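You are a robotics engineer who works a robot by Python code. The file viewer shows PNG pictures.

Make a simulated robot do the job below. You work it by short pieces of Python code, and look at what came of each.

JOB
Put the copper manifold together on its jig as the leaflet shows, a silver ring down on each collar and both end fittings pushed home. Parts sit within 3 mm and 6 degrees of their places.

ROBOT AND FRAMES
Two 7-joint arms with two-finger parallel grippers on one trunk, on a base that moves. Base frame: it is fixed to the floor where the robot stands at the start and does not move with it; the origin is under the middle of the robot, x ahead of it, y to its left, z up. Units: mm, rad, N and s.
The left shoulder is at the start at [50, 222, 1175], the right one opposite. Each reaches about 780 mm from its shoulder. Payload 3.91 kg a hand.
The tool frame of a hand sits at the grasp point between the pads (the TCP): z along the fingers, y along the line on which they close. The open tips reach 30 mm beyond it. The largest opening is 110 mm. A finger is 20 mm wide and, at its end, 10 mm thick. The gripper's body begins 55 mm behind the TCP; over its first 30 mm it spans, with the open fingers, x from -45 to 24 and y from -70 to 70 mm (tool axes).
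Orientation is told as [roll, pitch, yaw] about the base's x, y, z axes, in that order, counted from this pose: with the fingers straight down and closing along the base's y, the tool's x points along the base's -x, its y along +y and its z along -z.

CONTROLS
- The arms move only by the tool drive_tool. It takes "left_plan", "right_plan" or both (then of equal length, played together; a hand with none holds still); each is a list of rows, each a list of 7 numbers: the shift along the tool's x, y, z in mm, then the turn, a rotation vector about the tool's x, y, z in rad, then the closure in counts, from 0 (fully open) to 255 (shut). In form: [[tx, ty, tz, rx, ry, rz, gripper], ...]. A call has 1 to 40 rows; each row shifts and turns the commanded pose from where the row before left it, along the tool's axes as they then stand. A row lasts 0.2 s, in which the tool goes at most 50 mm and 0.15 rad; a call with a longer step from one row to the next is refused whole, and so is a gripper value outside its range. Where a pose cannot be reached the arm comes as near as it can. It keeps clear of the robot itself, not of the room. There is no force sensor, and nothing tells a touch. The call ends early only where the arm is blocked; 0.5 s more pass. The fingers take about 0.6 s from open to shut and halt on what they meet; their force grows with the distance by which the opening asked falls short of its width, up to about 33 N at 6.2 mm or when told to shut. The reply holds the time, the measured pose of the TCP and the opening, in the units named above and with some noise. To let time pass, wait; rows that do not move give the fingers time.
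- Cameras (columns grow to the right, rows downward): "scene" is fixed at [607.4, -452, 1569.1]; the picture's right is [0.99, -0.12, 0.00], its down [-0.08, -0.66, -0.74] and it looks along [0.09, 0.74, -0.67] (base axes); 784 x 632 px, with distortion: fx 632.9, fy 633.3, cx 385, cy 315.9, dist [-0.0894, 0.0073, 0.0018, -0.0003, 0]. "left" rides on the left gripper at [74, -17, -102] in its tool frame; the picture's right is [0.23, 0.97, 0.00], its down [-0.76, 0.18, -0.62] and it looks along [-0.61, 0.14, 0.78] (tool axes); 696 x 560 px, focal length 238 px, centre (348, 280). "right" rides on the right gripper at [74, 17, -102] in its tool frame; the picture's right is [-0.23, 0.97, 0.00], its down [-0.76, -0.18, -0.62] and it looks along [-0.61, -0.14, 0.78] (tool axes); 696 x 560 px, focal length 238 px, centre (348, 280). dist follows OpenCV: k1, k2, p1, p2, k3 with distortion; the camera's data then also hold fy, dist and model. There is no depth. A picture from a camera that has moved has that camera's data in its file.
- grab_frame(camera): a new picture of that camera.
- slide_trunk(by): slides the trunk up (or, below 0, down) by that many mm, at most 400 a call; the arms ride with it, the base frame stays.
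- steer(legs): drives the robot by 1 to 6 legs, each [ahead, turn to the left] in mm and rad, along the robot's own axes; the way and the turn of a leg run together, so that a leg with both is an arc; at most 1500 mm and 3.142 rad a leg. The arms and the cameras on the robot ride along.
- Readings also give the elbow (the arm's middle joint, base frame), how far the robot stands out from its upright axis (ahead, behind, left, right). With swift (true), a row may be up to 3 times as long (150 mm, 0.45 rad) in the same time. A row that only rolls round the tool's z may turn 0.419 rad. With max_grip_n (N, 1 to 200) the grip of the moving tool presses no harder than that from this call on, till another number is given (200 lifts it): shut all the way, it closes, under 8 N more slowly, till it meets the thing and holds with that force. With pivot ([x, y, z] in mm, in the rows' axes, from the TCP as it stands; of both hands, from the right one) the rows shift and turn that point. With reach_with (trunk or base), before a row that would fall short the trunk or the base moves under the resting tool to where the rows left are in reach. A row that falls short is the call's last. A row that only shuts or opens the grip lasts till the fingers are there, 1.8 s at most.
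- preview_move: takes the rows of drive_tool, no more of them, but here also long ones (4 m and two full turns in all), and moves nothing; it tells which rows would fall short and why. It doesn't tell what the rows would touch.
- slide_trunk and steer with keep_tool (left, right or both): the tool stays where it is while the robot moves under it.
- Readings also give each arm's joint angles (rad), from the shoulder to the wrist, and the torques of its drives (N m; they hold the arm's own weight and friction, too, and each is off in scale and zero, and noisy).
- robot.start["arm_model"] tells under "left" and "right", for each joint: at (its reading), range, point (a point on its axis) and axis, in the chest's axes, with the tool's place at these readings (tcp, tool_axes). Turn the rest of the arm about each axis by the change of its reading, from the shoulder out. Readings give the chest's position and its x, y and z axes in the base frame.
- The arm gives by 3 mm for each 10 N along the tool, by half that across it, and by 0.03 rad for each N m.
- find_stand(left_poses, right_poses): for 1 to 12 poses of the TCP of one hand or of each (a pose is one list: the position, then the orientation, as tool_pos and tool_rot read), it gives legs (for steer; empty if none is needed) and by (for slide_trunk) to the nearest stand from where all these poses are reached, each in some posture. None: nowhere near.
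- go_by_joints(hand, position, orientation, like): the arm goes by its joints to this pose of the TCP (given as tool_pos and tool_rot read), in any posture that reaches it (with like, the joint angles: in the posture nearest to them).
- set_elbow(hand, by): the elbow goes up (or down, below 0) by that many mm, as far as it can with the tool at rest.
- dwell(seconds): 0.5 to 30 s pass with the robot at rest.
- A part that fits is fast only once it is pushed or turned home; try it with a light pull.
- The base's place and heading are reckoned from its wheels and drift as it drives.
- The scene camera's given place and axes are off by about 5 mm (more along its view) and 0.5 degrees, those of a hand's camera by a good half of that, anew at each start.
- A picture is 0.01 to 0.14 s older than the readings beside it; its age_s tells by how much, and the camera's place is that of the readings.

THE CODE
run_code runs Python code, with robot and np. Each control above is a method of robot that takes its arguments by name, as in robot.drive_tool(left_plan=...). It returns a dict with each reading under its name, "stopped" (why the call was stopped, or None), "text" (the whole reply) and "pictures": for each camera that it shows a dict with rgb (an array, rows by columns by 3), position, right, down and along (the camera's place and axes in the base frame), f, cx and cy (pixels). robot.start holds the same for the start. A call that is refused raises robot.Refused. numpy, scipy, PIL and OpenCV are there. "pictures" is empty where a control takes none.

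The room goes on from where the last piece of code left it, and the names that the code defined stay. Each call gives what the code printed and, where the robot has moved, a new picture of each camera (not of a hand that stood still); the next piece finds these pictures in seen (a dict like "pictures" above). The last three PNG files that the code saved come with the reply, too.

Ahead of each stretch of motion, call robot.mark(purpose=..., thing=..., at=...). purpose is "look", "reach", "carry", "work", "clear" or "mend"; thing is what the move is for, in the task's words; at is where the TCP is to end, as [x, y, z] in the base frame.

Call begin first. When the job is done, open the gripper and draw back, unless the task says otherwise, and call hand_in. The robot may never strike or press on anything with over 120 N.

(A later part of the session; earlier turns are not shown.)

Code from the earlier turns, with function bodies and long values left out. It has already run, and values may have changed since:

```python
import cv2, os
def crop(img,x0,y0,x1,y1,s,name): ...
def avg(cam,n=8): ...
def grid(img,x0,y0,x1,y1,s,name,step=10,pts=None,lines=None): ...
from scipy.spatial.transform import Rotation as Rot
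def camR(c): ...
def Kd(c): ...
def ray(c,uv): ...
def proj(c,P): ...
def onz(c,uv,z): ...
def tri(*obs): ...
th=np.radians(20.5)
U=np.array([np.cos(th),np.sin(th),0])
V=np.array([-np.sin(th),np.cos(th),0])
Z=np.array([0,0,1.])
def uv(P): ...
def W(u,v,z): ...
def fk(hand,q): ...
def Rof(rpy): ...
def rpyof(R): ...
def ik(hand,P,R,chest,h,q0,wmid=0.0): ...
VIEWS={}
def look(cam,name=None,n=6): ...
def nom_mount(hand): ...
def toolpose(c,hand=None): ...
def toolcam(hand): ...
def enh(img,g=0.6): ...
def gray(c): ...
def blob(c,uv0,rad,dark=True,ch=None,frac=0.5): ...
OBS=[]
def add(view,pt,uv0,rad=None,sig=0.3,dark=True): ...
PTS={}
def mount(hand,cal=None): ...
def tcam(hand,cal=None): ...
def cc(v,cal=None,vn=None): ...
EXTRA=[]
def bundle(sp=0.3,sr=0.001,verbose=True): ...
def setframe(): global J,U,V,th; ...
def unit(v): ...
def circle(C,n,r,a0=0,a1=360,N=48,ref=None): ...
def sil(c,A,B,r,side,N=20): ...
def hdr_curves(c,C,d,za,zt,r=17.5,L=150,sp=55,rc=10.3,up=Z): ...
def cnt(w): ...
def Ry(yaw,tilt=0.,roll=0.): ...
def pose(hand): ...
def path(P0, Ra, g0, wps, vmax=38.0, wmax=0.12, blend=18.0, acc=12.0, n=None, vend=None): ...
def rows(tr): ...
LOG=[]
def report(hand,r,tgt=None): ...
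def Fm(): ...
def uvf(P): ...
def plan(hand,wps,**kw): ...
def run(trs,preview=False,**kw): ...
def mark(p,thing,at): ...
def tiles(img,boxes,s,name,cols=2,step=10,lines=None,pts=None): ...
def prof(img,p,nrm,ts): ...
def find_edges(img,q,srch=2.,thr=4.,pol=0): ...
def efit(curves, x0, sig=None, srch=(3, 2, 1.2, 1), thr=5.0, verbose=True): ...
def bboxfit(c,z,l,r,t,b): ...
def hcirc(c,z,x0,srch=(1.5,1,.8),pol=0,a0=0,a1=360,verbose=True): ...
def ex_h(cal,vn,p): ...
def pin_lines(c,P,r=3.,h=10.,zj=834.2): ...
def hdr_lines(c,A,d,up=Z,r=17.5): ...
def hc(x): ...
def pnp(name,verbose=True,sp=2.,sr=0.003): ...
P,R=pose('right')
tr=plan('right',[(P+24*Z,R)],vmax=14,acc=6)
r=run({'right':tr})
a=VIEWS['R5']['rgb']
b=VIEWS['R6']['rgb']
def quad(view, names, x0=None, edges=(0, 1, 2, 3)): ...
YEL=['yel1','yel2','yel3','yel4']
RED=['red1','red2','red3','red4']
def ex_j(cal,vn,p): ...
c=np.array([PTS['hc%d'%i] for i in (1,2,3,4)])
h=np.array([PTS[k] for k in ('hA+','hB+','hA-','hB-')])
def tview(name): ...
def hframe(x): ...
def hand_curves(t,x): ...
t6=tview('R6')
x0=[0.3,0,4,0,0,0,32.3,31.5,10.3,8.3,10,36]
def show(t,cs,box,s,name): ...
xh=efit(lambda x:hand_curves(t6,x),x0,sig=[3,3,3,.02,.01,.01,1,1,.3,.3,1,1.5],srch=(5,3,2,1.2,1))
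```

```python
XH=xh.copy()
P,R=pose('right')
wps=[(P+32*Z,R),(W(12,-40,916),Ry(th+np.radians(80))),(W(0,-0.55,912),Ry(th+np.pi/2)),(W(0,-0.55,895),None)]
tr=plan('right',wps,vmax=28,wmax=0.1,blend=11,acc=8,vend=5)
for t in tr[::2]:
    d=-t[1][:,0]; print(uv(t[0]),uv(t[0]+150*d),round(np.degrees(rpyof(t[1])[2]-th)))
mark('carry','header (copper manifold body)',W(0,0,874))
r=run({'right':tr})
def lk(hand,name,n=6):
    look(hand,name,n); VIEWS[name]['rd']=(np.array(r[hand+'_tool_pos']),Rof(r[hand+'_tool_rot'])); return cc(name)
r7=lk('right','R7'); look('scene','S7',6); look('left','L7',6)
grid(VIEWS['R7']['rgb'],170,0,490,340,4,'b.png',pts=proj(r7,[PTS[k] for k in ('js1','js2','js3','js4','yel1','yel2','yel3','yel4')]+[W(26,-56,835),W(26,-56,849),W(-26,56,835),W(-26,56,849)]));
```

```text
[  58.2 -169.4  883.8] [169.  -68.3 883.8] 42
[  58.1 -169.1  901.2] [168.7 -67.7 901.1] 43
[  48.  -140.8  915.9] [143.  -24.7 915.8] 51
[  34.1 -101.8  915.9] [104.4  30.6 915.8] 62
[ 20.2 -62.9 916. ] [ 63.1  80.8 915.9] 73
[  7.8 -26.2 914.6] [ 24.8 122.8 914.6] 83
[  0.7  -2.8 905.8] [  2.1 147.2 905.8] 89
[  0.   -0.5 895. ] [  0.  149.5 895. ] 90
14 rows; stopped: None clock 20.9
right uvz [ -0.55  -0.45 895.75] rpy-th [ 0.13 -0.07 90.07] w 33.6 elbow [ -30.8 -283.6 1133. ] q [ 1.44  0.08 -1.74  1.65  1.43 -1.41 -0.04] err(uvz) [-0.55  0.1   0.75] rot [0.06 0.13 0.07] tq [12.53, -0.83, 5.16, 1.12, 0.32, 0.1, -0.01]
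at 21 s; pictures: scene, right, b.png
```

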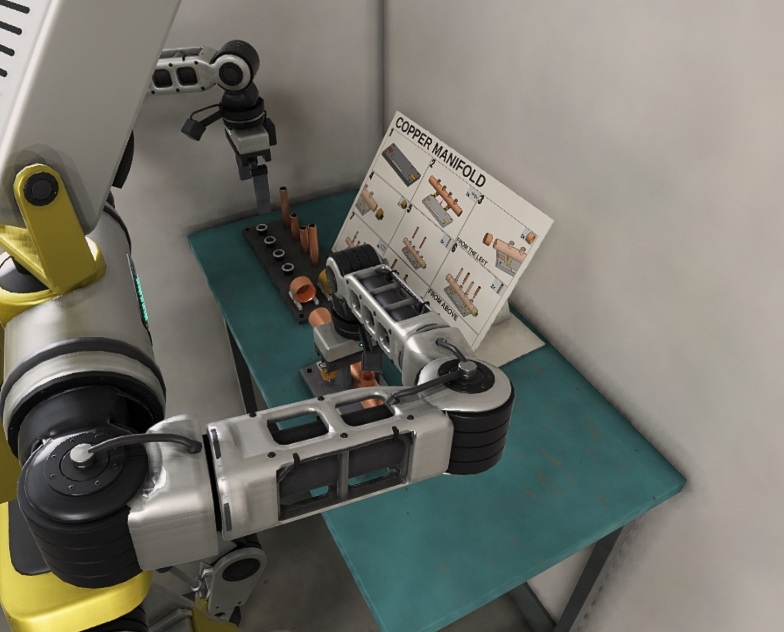

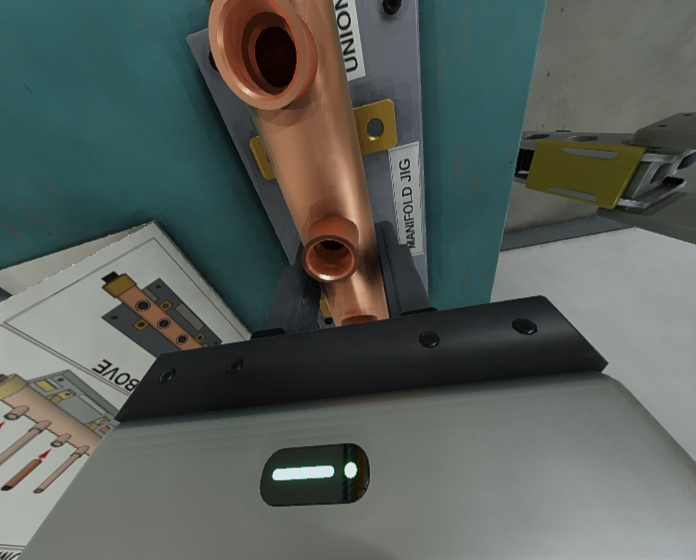

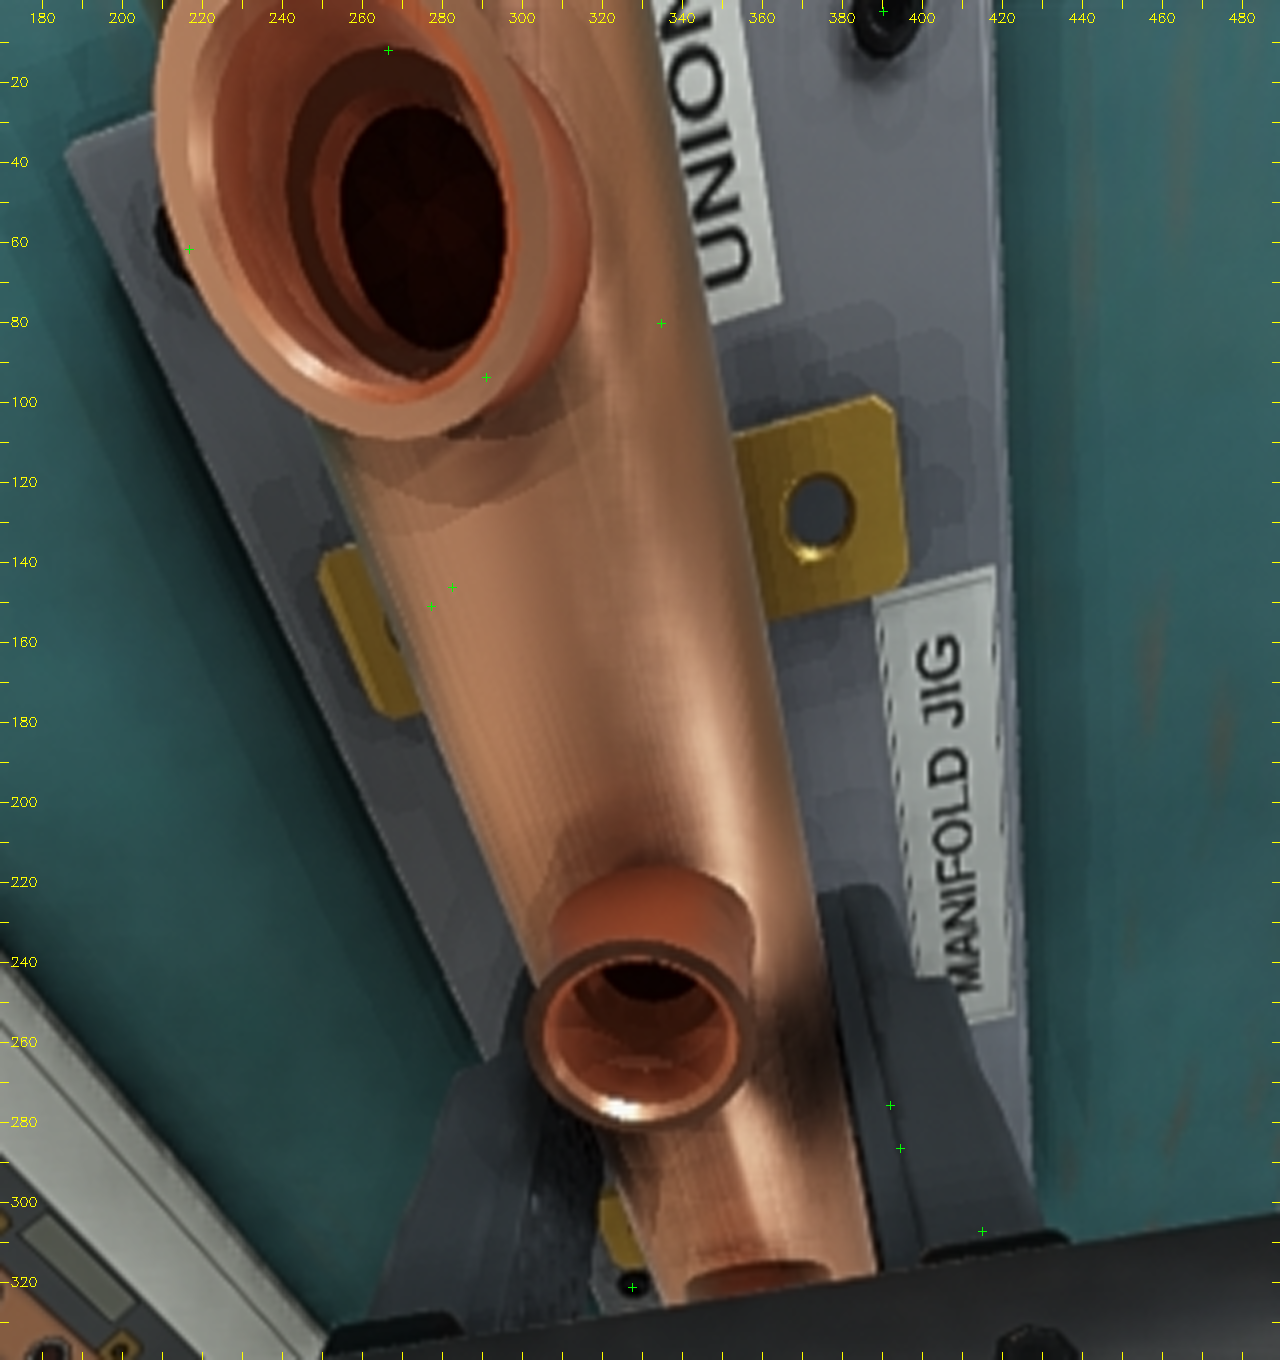

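```python
def ortho(c,C,hw,res=0.25,e1=None,e2=None,hh=None):
    e1=U if e1 is None else e1; e2=V if e2 is None else e2; hh=hh or hw
    a=np.arange(-hw,hw+1e-6,res); b=np.arange(-hh,hh+1e-6,res); A,B=np.meshgrid(a,b)
    q=proj(c,np.array(C)+A.reshape(-1,1)*e1+B.reshape(-1,1)*e2).astype(np.float32)
    return cv2.remap(c['f32'],q[:,0].reshape(A.shape),q[:,1].reshape(A.shape),cv2.INTER_CUBIC,borderMode=cv2.BORDER_REPLICATE)
def match(va,vb,name,P,hw=4.,sr=3.,sig=.25,res=.15):
    a=cc(va);b=cc(vb); A=ortho(a,P,hw,res).mean(2); B=ortho(b,P,hw+sr,res).mean(2)
    m=cv2.matchTemplate(B,A,cv2.TM_CCOEFF_NORMED); _,sc,_,(x,y)=cv2.minMaxLoc(m)
    d=(np.array([x,y])-(np.array(m.shape[::-1])-1)/2)*res
    print(name,vb,'score %.2f'%sc,d.round(2))
    if sc>0.8:
        if not any(o[0]==va and o[1]==name for o in OBS): add(va,name,proj(a,P)[0],None,sig)
        add(vb,name,proj(b,P+d[0]*U+d[1]*V)[0],None,sig); PTS.setdefault(name,np.array(P))
zj=PTS['yel1'][2]; r4=cc('R4')
JP=[]
for n,p,hw in (('lu1',(368.3,78),3),('lm1',(418.5,140.6),3),('lm2',(422.5,250.2),4),('lmJ',(405,165),5),('lmO',(408,200),5),('luN',(349,50),5),('pc1',(197.3,41),3)):
    P=onz(r4,p,zj if n!='pc1' else zj-.5); match('R4','R7',n,P,hw); JP.append(n)
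    if n!='pc1':
        for v in ('R6','R1'): match('R4',v,n,P,hw+1.5,sig=.3)
add('R7','js2',(327.7,320.6),None,.4)
def ex_lab(cal,vn,p): return np.array([p[n][2]-p['yel1'][2] for n in JP if n in p])/.4
EXTRA[:]=[ex_h,ex_j,ex_lab]
bundle(sp=1.0,sr=0.002,verbose=1); setframe()
r7=cc('R7'); t7=tview('R7'); xh=efit(lambda x:hand_curves(t7,x),XH,sig=[3,3,3,.02,.01,.01,.01,.01,.01,.01,.01,.01],srch=(2,1.2,1))
A,d,n,up=hframe(xh); A=r7['P']+r7['R']@A; d=r7['R']@d; n=r7['R']@n; up=r7['R']@up
print('tcp',uvf(r7['P']),'centre',uvf(A),'d',Fm()@d,'up',Fm()@up)
print('holes',uvf(A-56*d-26*n-33*up),uvf(A+56*d+26*n-33*up))
r4=cc('R4');r6=cc('R6'); l7=cc('L7'); s7=cc('S7')
def pinl(c,P): 
    B=P*[1,1,0]+zj*Z; return [proj(c,circle(B,Z,3))]+[proj(c,sil(c,B,B+10*Z,3,s,3)) for s in (1,-1)]+[proj(c,[B,B+14*Z])]
bx=[]
for c,P in ((r4,W(-26,56,0)),(r4,W(26,-56,0)),(r6,W(-26,56,0)),(r6,W(26,-56,0)),(l7,W(-26,56,0)),(s7,W(-26,56,0))):
    q=proj(c,P+842*Z)[0]; ls=pinl(c,P)
    if c is l7 or c is s7: ls+=[proj(c,circle(A+56*d+26*n-31.6*up,up,3.6))]
    bx.append((q[0]-22,q[1]-20,q[0]+22,q[1]+20,c['rgb'],ls))
tiles(None,bx,10,'a.png',cols=3,step=5)
```

```text
lu1 R7 score 0.98 [-0.45 -0.45]
lu1 R6 score 0.99 [0.   0.15]
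lu1 R1 score 0.97 [-0.15  0.15]
lm1 R7 score 0.96 [-0.6 -0.6]
lm1 R6 score 0.97 [0.15 0.  ]
lm1 R1 score 0.98 [-0.3  0. ]
lm2 R7 score 0.98 [-0.6 -0.9]
lm2 R6 score 0.94 [-0.3  -0.45]
lm2 R1 score 0.99 [-0.6  0. ]
lmJ R7 score 0.99 [-0.45 -0.6 ]
lmJ R6 score 0.95 [0. 0.]
lmJ R1 score 0.87 [0. 0.]
lmO R7 score 0.94 [-0.45 -0.6 ]
lmO R6 score 0.94 [0. 0.]
lmO R1 score 0.90 [0.   0.15]
luN R7 score 0.71 [-0.45 -0.45]
luN R6 score 0.97 [0. 0.]
luN R1 score 0.80 [0. 0.]
pc1 R7 score 0.92 [-0.6 -0.3]
L0 rms 0.10 []
L1 rms 0.06 []
R0 rms 0.04 []
R1 rms 0.12 []
R2 rms 0.25 []
R4 rms 0.08 []
R5 rms 0.14 []
R6 rms 0.10 []
R7 rms 0.11 []
S0 rms 0.11 []
left tips [ 0.2  0.2  0.1  0.4  0.2 -0.3  0.1  0.1] scr [-0.2 -0.1  0.2 -0.2  0.1  0.1 -0.2  0. ]
right tips [-0.1  0.   0.5 -1.3  0.5  0.2 -0.1  0.2] scr [-0.   0.1 -0.   0.3  0.  -0.1 -0.1 -0.1]
left [-6.0285, -0.2779, 3.5633, -0.0036, -0.0059, -0.001] +- [0.56, 0.2897, 1.1324, 0.0014, 0.0023, 0.0015]
right [-1.4821, 0.1365, 3.1057, 0.0019, -0.0003, 0.0015] +- [0.5686, 0.2662, 1.1241, 0.0011, 0.0016, 0.0014]
scene [4.5921, -3.9234, 0.2829, -0.0011, 0.0027, -0.0142] +- [2.5176, 1.6122, 2.7501, 0.0022, 0.003, 0.0015]
odo [3.6809, 0.6901, -0.0041] +- [1.5316, 1.8408, 0.0025]
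grip [23.1336, -64.0152, 25.2941, 46.0728, 29.8207, 55.8323, 9.7982] +- [0.4843, 0.9875, 0.3014, 0.5366, 0.6909, 0.4093, 0.1394]
L0 [0.1084, 0.0616, 0.1924, 0.0001, -0.0003, 0.0001]
L1 [-0.5234, -0.2533, 0.1141, -0.0011, 0.0002, 0.0001]
R0 [0.0299, -0.034, -0.1674, -0.0003, 0.0003, -0.0004]
R1 [0.0154, 0.4618, 0.0671, 0.0002, -0.0002, 0.0019]
R2 [-0.6923, -0.0845, -0.615, 0.0001, -0.0009, 0.0006]
R4 [0.2603, -0.2958, 0.1908, 0.0003, 0.0004, 0.0009]
R5 [0.7468, -0.1656, -0.1678, -0.0015, -0.0009, -0.0021]
R6 [-0.2494, -0.1241, 0.0411, 0.0003, 0.0005, -0.0014]
R7 [0.2293, 0.5154, 0.3179, 0.0002, -0.0001, -0.0]
J [657.228 161.655   0.   ] 835.5369829609355 19.71049079426041
efit [-0.587, 0.053, 4.035, -0.001, -0.004, -0.0, 33.129, 31.606, 10.346, 8.362, 10.076, 36.02] n 369 mad 0.23
tcp [ -0.12   0.   896.06] centre [ -0.19   0.6  892.03] d [-0.001  1.     0.005] up [ 0.003 -0.005  1.   ]
holes [ 25.79 -55.2  858.66] [-26.36  56.73 859.4 ]
at 21 s; pictures: a.png
```

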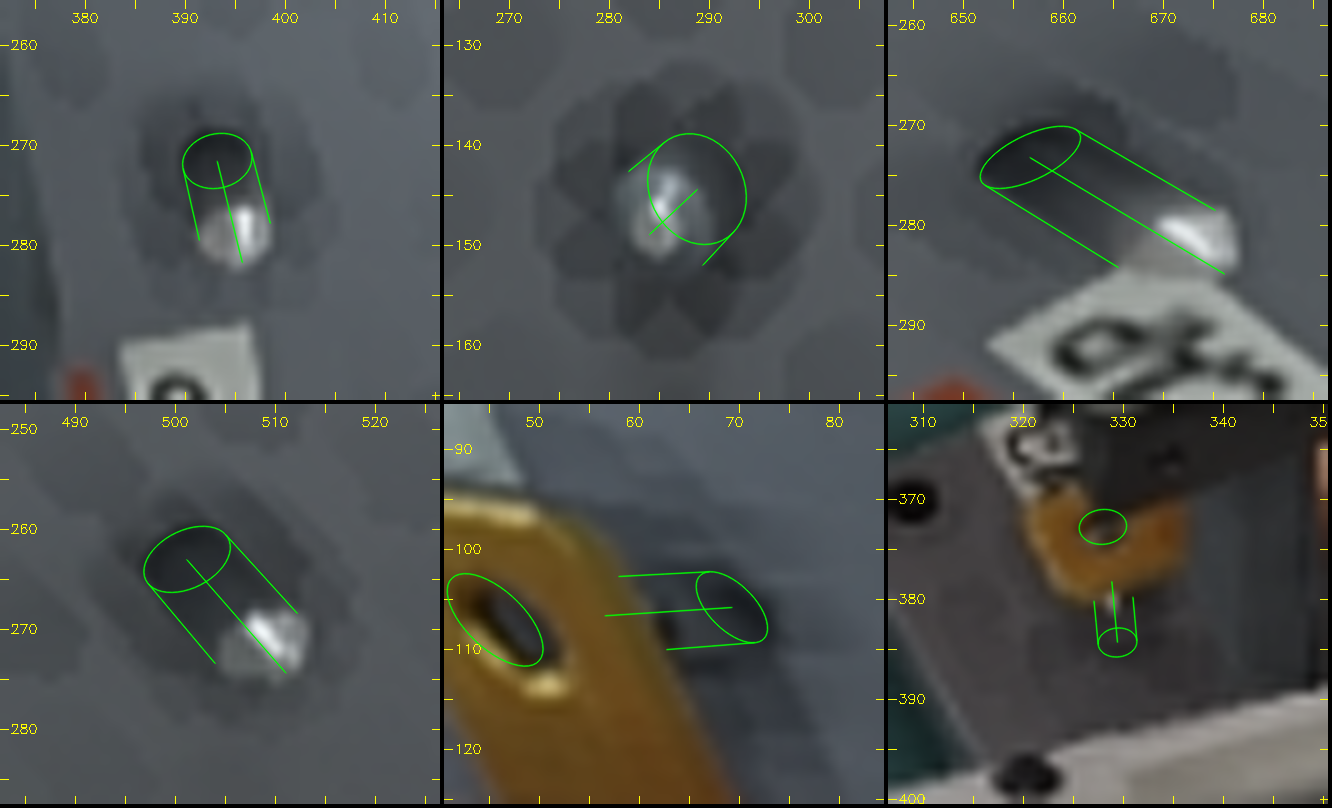

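```python
P,R=pose('right')
dl=0.2*U-0.6*V
Rn=Rot.from_rotvec(-0.004*U-0.002*V).as_matrix()@R
mark('carry','header (copper manifold body)',W(0,-0.6,874))
tr=plan('right',[(P+dl-5*Z,Rn),(P+dl-22.6*Z,Rn)],vmax=6,acc=3,blend=0)
r=run({'right':tr})
r8=lk('right','R8'); look('scene','S8',6); look('left','L8',6)
l8=cc('L8'); s8=cc('S8')
print(blob(VIEWS['R7'],(374,127),11),blob(VIEWS['R8'],(374,127),11))
tiles(None,[(20,70,120,150,l8['rgb']),(230,90,430,250,r8['rgb'])][:1],10,'a.png',cols=1)
grid(r8['rgb'],170,0,490,340,3,'b.png');
```

```text
6 rows; stopped: None clock 22.3
right uvz [ -0.51   0.35 874.25] rpy-th [ 0.01  0.04 90.01] w 33.6 elbow [ -32.6 -280.5 1124. ] q [ 1.4   0.07 -1.77  1.63  1.39 -1.38 -0.04] err(uvz) [-0.2   1.36  1.1 ] rot [ 0.13 -0.01 -0.06] tq [12.0, -0.75, 4.54, 1.62, 0.16, 0.3, -0.05]
[374.686 127.334] [374.768 127.215]
at 22 s; pictures: scene, right, a.png, b.png
```

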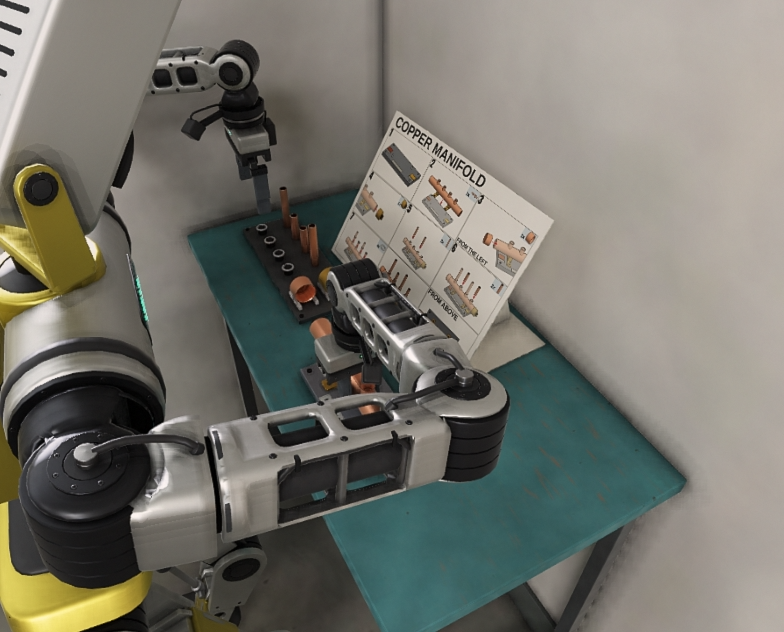

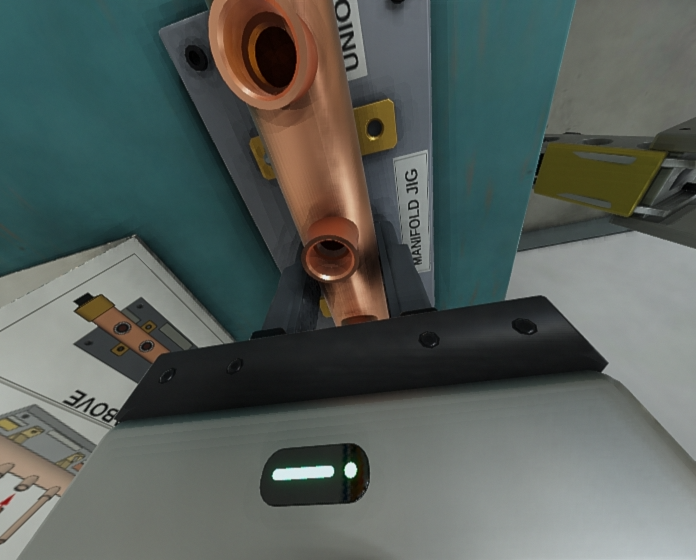

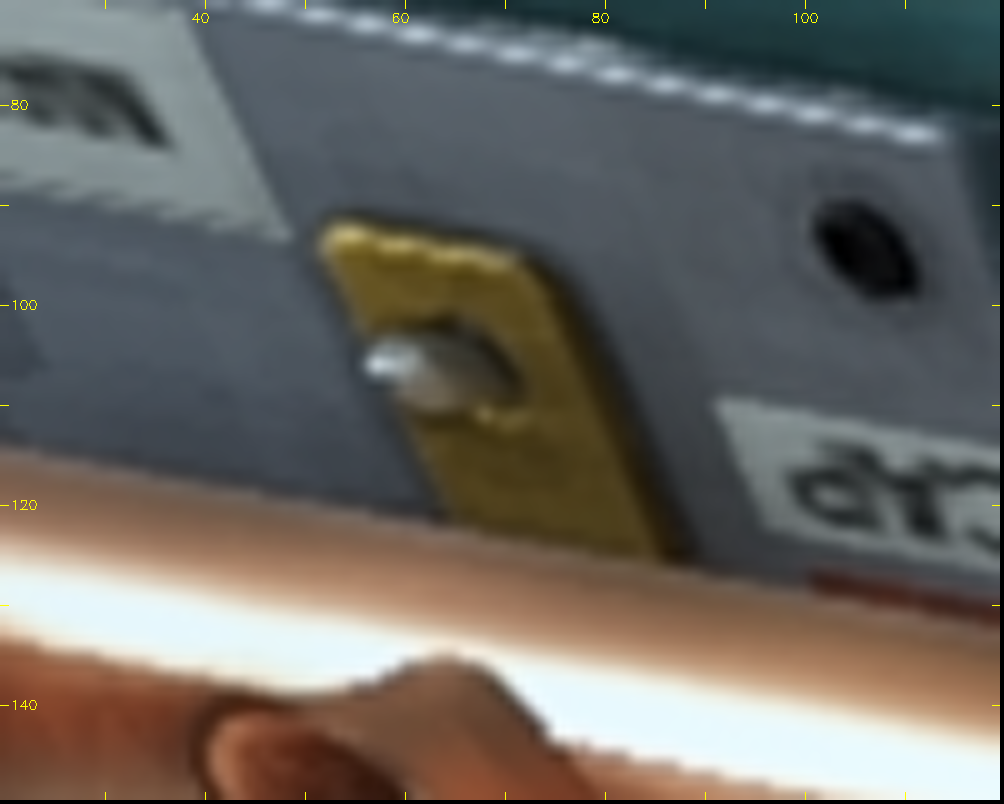

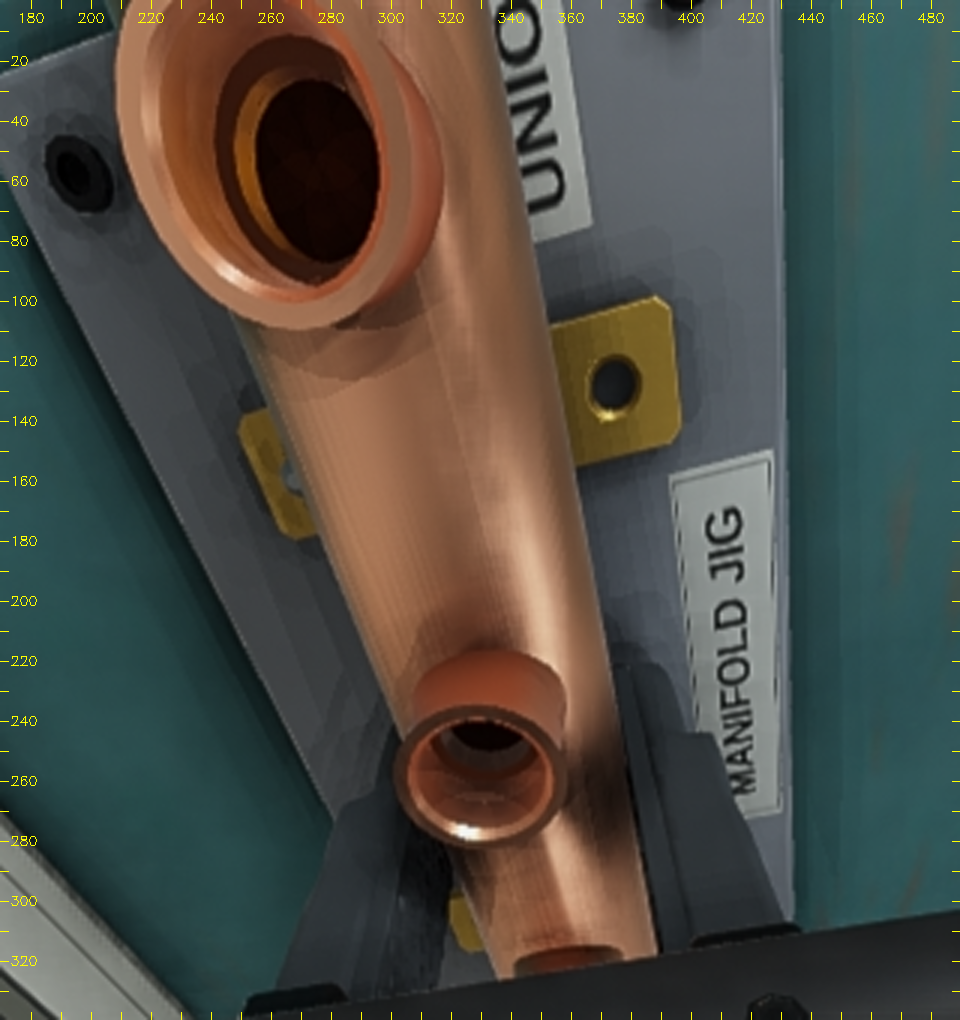

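```python
s0=cc('S0'); r1=cc('R1'); l1=cc('L1'); r0=cc('R0')
print('cap mouth',uvf(tri((s0,(305.3,293.3)),(r1,(615.5,44.5)),(r0,(622,215)))[0]))
print('union nipple',uvf(tri((s0,(336.5,286.5)),(r1,(584,111.5)),(r0,(611,245)))[0]))
def cyl_lines(c,A,B,r): 
    d=unit(np.array(B)-A); return [proj(c,l) for l in [sil(c,A,B,r,s) for s in (1,-1)]+[circle(A,d,r),circle(B,d,r)]]
def fit_lines(c,cp,un):
    return cyl_lines(c,W(cp[0],cp[1],cp[3]),W(cp[0],cp[2],cp[3]),cp[4])+cyl_lines(c,W(un[0],un[1],un[3]),W(un[0],un[2],un[3]),un[4])
def capc(x):
    A=W(x[0],x[1],x[3]);B=W(x[0],x[2],x[3]); r=x[4]
    out=[(c,sil(c,A+2*V,B-3*V,r,s,12)) for c in (s0,r1,l1,r0) for s in (1,-1)]
    out+=[(c,circle(A,V,r,N=60)) for c in (s0,r1,r0)]+[(l1,circle(A,V,r,-80,60))]+[(c,circle(B,V,r,-70,70)) for c in (s0,r1,r0)]
    return out
cp=efit(capc,[18,253,279,851,19.3],srch=(3,2,1.5,1))
def unic(x):
    A=W(x[0],x[1],x[3]);B=W(x[0],x[2],x[3]); r=x[4]
    out=[(c,sil(c,A+2*V,B-3*V,r,s,12)) for c in (s0,r1,l1,r0) for s in (1,-1)]
    out+=[(c,circle(A,V,r,-80,80,N=40)) for c in (r1,r0,l1)]+[(c,circle(B,V,r,-70,70)) for c in (s0,r1,r0)]
    return out
un=efit(unic,[74,254,279,852,20.5],srch=(3,2,1.5,1))
tiles(None,[(275,255,365,325,s0['rgb'],fit_lines(s0,cp,un)),(240,155,320,255,l1['rgb'],fit_lines(l1,cp,un))],8,'a.png')
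tiles(None,[(565,0,675,135,r1['rgb'],fit_lines(r1,cp,un)),(590,180,665,260,r0['rgb'],fit_lines(r0,cp,un))],6,'b.png')
```

```text
cap mouth [ 16.96 257.94 852.2 ]
union nipple [ 72.87 244.39 853.6 ]
efit [16.983, 256.185, 282.762, 853.706, 19.454] n 454 mad 0.14
efit [72.867, 255.391, 282.575, 853.05, 20.479] n 353 mad 0.13
at 22 s; pictures: a.png, b.png
```

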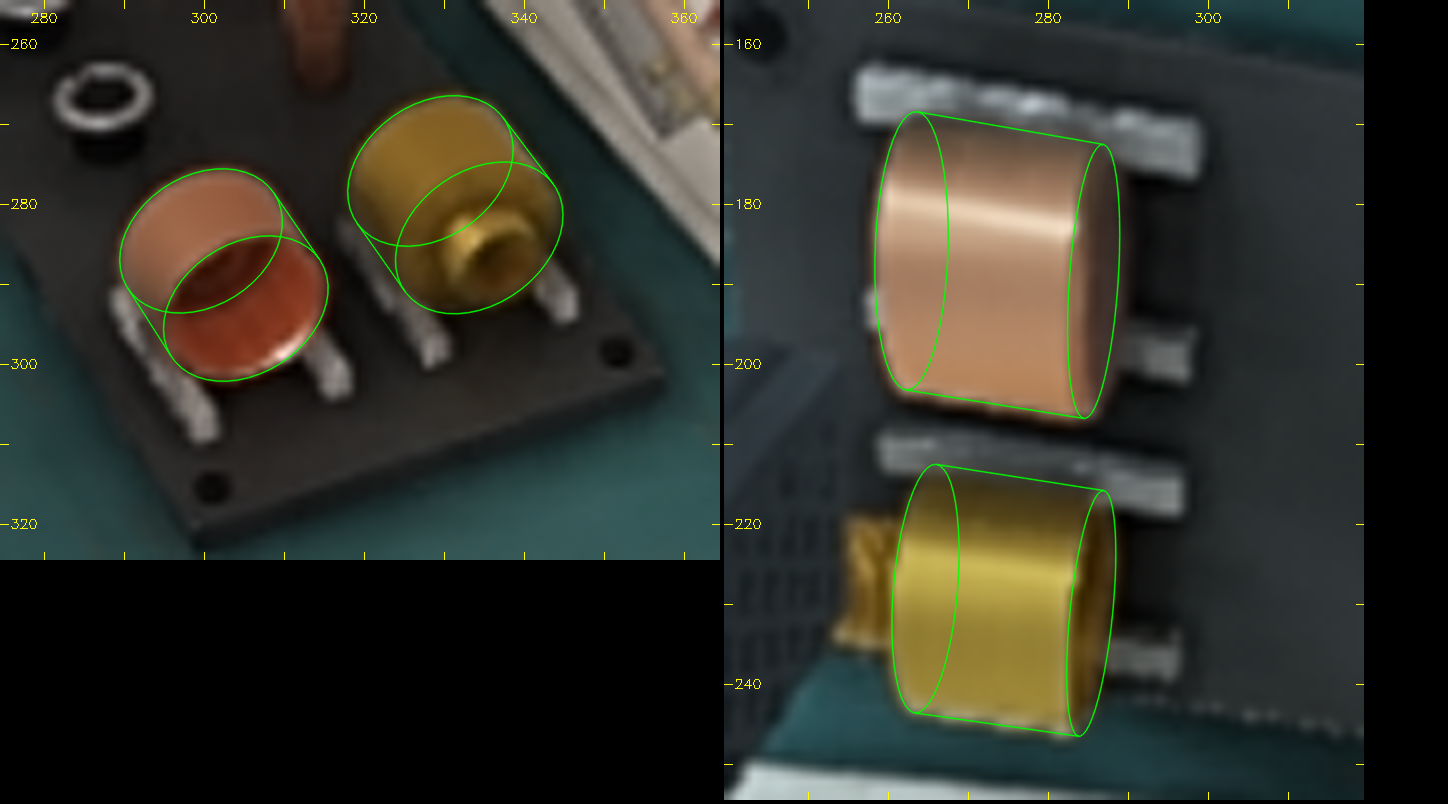

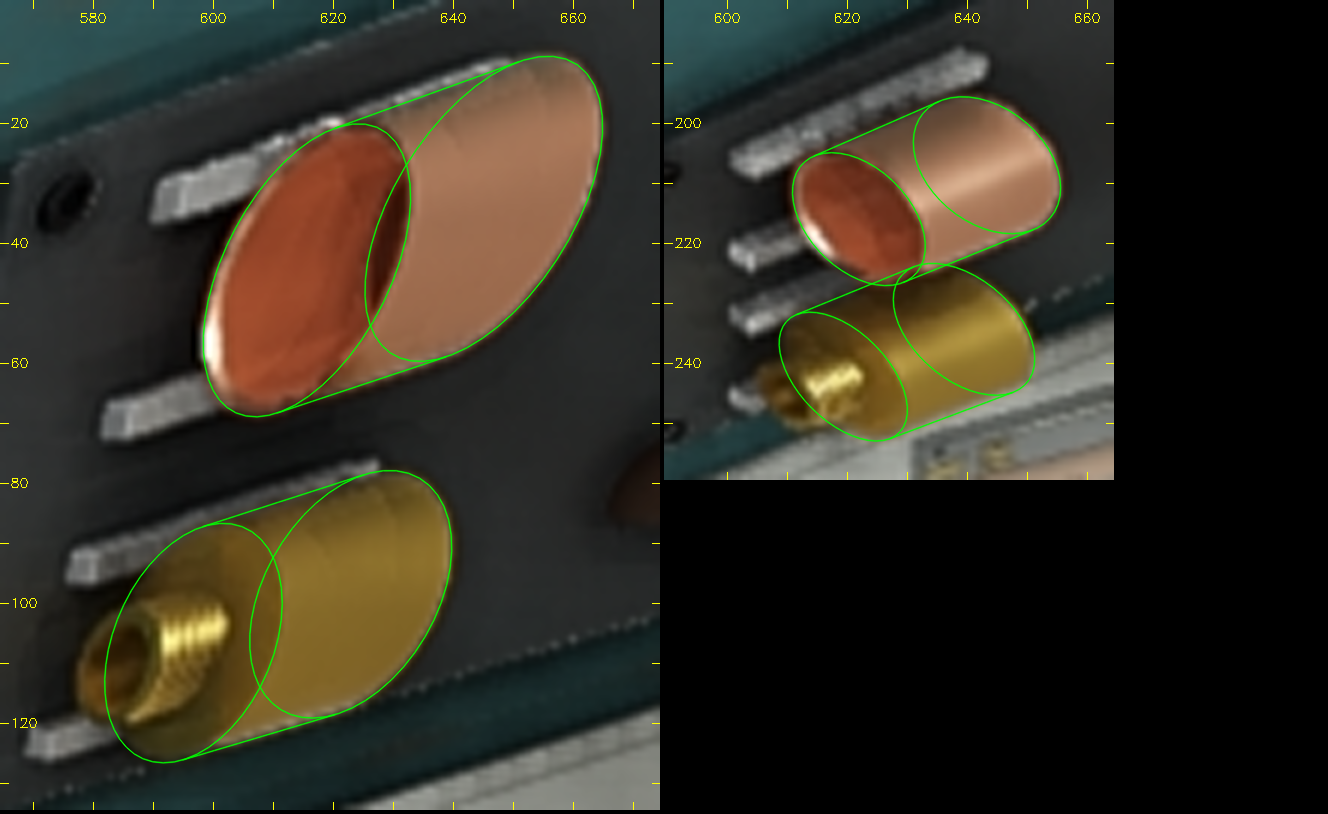

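```python
YA=Ry(th-np.pi/2)
Pc=W(cp[0],270.0,868)
wps=[(W(12,280,975),Ry(th-np.radians(82)),cnt(52)),(Pc+48*Z,YA,cnt(46))]
tr=plan('left',wps,vmax=36,wmax=0.14,blend=18,acc=11,vend=8)
run({'left':tr},preview=True)
mark('reach','cap (end fitting)',Pc)
r=run({'left':tr})
l9=lk('left','L9'); look('scene','S9',6)
grid(l9['rgb'],150,0,560,340,3,'a.png',lines=fit_lines(l9,cp,un),pts=proj(l9,[PTS[k] for k in ('ts1','ts2','ring1','ring2','tt1','tt2')]));
```

```text
15 rows every row is in reach
15 rows; stopped: None clock 25.7
left uvz [ 15.91 271.01 915.31] rpy-th [  0.12  -0.21 -89.71] w 46.5 elbow [-207.6  449.  1079.3] q [ 0.51  1.2  -0.6   2.07  1.26 -1.67 -0.83] err(uvz) [-1.07  1.01 -0.69] rot [-0.21 -0.12  0.29] tq [9.37, 4.69, 3.99, 1.48, -0.14, 0.04, 0.03]
at 26 s; pictures: scene, left, a.png
```

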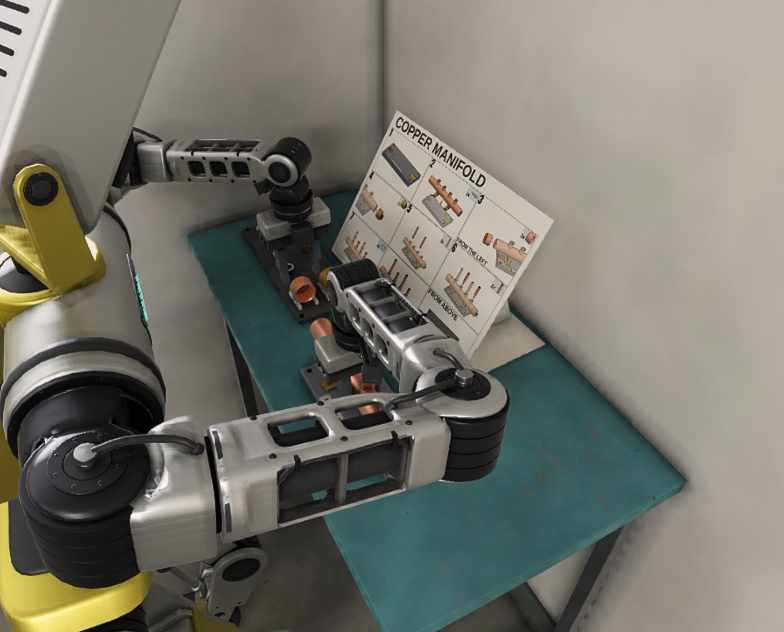

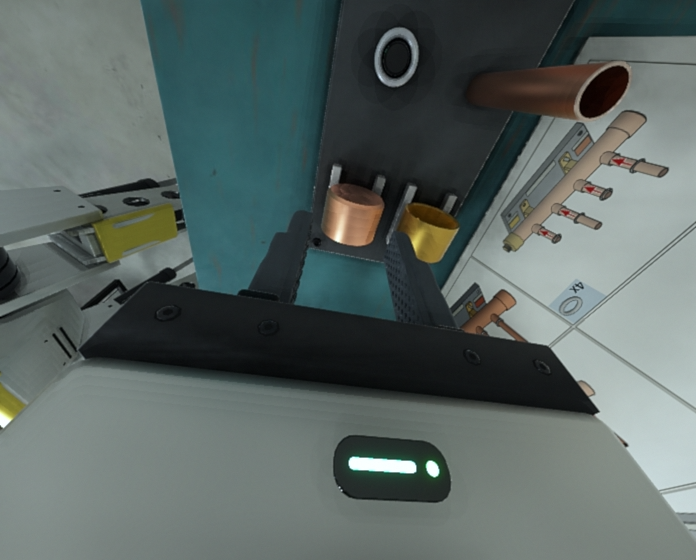

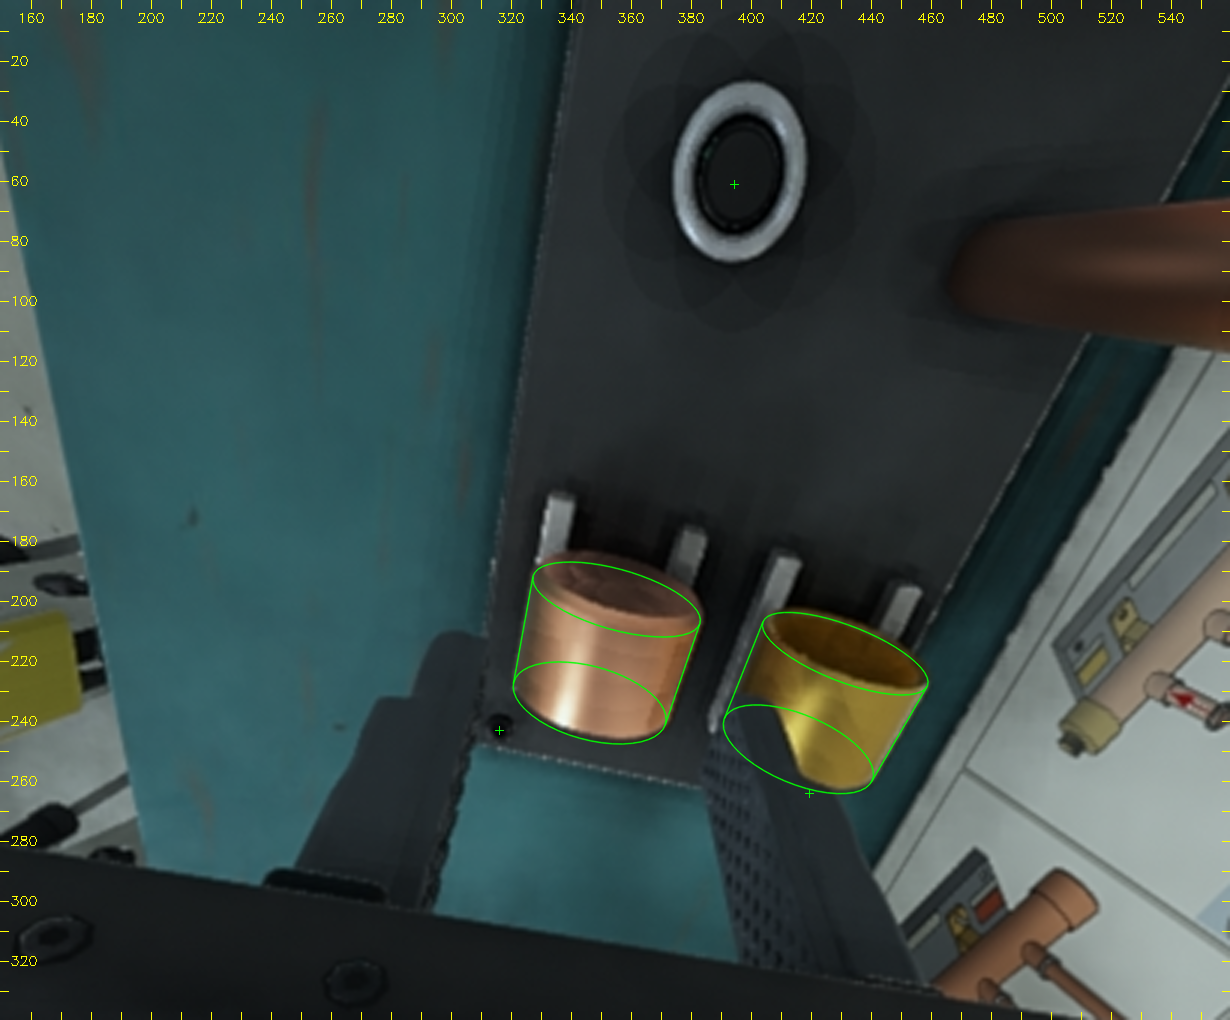

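```python
def circ_obs(view,name,bb=None,r0=None,z=None,sig=.25,srch=(1.5,1,.8),pol=0,a0=0,a1=360):
    c=cc(view); z=PTS[name][2] if z is None else z
    x0=bboxfit(c,z,*bb) if bb is not None else [PTS[name][0],PTS[name][1],r0]
    x=hcirc(c,z,x0,srch=srch,pol=pol,a0=a0,a1=a1,verbose=False); add(view,name,proj(c,[x[0],x[1],z])[0],None,sig)
    print(view,name,uvf([x[0],x[1],z]),'r %.2f'%x[2]); return proj(c,circle([x[0],x[1],z],Z,x[2]))
ls=[circ_obs('L9','ring1',(374,418.5,26.5,87)),circ_obs('L9','tt1',(579,631,61,120))]
add('L9','ts1',(316,242),6,.4)
ls1=[circ_obs('L1','ring%d'%i,r0=11.8) for i in (1,2,3,4)]+[circ_obs('L1','tt%d'%i,r0=7.5,srch=(1,.8,.8)) for i in (1,2,3)]
ls0=[circ_obs('S0','ring%d'%i,r0=12.3,srch=(1,.8,.8),sig=.3) for i in (1,2,3,4)]
l9=cc('L9'); l1=cc('L1')
print('speck',uvf(onz(l9,(213.5,172),821)),uvf(onz(l1,(226,106),821)),uvf(onz(cc('S0'),(249,323.5),821)))
add('L9','sp3',(213.5,172),5,.5); add('L1','sp3',(226,106),3,.5)
bundle(sp=1.0,sr=0.002,verbose=1); setframe()
s0=cc('S0'); r1=cc('R1'); l1=cc('L1'); r0=cc('R0'); l9=cc('L9')
def capc2(x):
    A=W(x[0],x[1],x[3]);B=W(x[0],x[2],x[3]); r=x[4]
    return capc(x)+[(l9,sil(l9,A+2*V,B-3*V,r,s,25)) for s in (1,-1)]+[(l9,circle(A,V,r,-85,70,N=60))]
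def unic2(x):
    A=W(x[0],x[1],x[3]);B=W(x[0],x[2],x[3]); r=x[4]
    return unic(x)+[(l9,sil(l9,A+2*V,B-3*V,r,s,25)) for s in (1,-1)]+[(l9,circle(A,V,r,-30,60,N=30)),(l9,circle(B,V,r,90,270,N=50))]
cp=efit(capc2,cp,srch=(2,1.5,1)); un=efit(unic2,un,srch=(2,1.5,1))
print('tcp',uvf(l9['P']),np.degrees(rpyof(l9['R'])-[0,0,th]))
for k in ('ring1','ring2','ring3','ring4','tt1','tt2','tt3','ts1','ts2','ts3'): print(k,uvf(PTS[k]))
tiles(None,[(305,165,470,275,l9['rgb'],fit_lines(l9,cp,un)),(555,40,650,135,l9['rgb'],ls)],7,'a.png',cols=1)
```

```text
L9 ring1 [ 20.27 355.77 843.85] r 11.46
L9 tt1 [ 75.4  356.33 919.7 ] r 6.86
L1 ring1 [ 20.08 354.48 843.85] r 11.63
L1 ring2 [ 20.18 404.54 843.86] r 11.73
L1 ring3 [ 20.35 454.7  843.87] r 11.78
L1 ring4 [ 20.37 504.92 843.86] r 11.72
L1 tt1 [ 74.17 354.15 919.7 ] r 6.99
L1 tt2 [ 73.95 403.01 885.13] r 6.74
L1 tt3 [ 73.1  453.29 885.78] r 6.86
S0 ring1 [ 20.03 355.13 843.85] r 11.89
S0 ring2 [ 20.21 405.04 843.86] r 11.94
S0 ring3 [ 20.04 455.14 843.87] r 12.08
S0 ring4 [ 19.87 504.57 843.86] r 11.83
speck [-89.15 265.81 821.  ] [-51.98 211.11 821.  ] [-89.48 262.96 821.  ]
L0 rms 0.21 []
L1 rms 9.68 [('sp3', [56.5, -0.3])]
L9 rms 0.25 []
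R0 rms 0.04 []
R1 rms 0.12 []
R2 rms 0.26 []
R4 rms 0.08 []
R5 rms 0.14 []
R6 rms 0.10 []
R7 rms 0.11 []
S0 rms 0.14 []
left tips [ 0.2  0.1  0.1  0.4  0.2 -0.3  0.1  0.1] scr [-0.2 -0.1  0.2 -0.2  0.1  0.2 -0.3  0.1]
right tips [-0.1  0.   0.5 -1.3  0.5  0.2 -0.1  0.2] scr [-0.   0.1 -0.   0.3  0.  -0.1 -0.2 -0.1]
left [-6.3159, -0.2172, 4.0511, -0.0036, -0.0059, -0.0014] +- [0.5008, 0.273, 1.0384, 0.0013, 0.0022, 0.0015]
right [-1.7841, 0.058, 3.5808, 0.0018, -0.0002, 0.0016] +- [0.502, 0.2509, 1.0334, 0.0011, 0.0015, 0.0013]
scene [4.3269, -4.2867, -0.4429, -0.0005, 0.0024, -0.0143] +- [2.4938, 1.5663, 2.7299, 0.0022, 0.003, 0.0014]
odo [3.413, 0.9787, -0.0041] +- [1.469, 1.8024, 0.0025]
grip [23.053, -63.6863, 25.1819, 45.8676, 29.7926, 55.6131, 9.7601] +- [0.4761, 0.9362, 0.2819, 0.5008, 0.6941, 0.3539, 0.1344]
L0 [0.1897, 0.0958, 0.456, 0.0003, -0.0006, 0.0001]
L1 [-0.8309, 0.3957, 0.2742, -0.0015, 0.0001, -0.0007]
L9 [0.3738, -0.9045, -0.4121, 0.0003, 0.0004, 0.0015]
R0 [-0.0596, -0.0568, -0.0643, -0.0002, 0.0003, -0.0002]
R1 [-0.1085, 0.6498, 0.1605, 0.0005, -0.0001, 0.0018]
R2 [-0.8442, 0.0495, -0.6649, 0.0001, -0.0009, 0.0006]
R4 [0.4006, -0.304, 0.1619, 0.0003, 0.0003, 0.0008]
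R5 [0.6819, -0.2196, -0.2231, -0.0015, -0.001, -0.0022]
R6 [-0.312, -0.179, 0.005, 0.0003, 0.0004, -0.0015]
R7 [0.3676, 0.507, 0.2879, 0.0003, -0.0001, -0.0001]
J [657.332 161.987   0.   ] 834.8934863067356 19.699955881488663
efit [16.897, 256.497, 282.81, 852.94, 19.755] n 564 mad 0.14
efit [72.92, 255.672, 282.679, 852.976, 20.131] n 469 mad 0.13
tcp [ 15.7  269.75 914.9 ] [  0.104  -0.189 -89.611]
ring1 [ 19.85 354.25 843.76]
ring2 [ 20.07 404.84 843.74]
ring3 [ 20.18 454.94 843.76]
ring4 [ 20.18 505.09 843.73]
tt1 [ 74.52 354.78 919.5 ]
tt2 [ 73.93 403.41 884.87]
tt3 [ 73.91 454.21 884.32]
ts1 [ -3.93 228.91 830.4 ]
ts2 [ 93.82 228.95 830.42]
ts3 [ -3.7  531.35 830.39]
at 26 s; pictures: a.png
```

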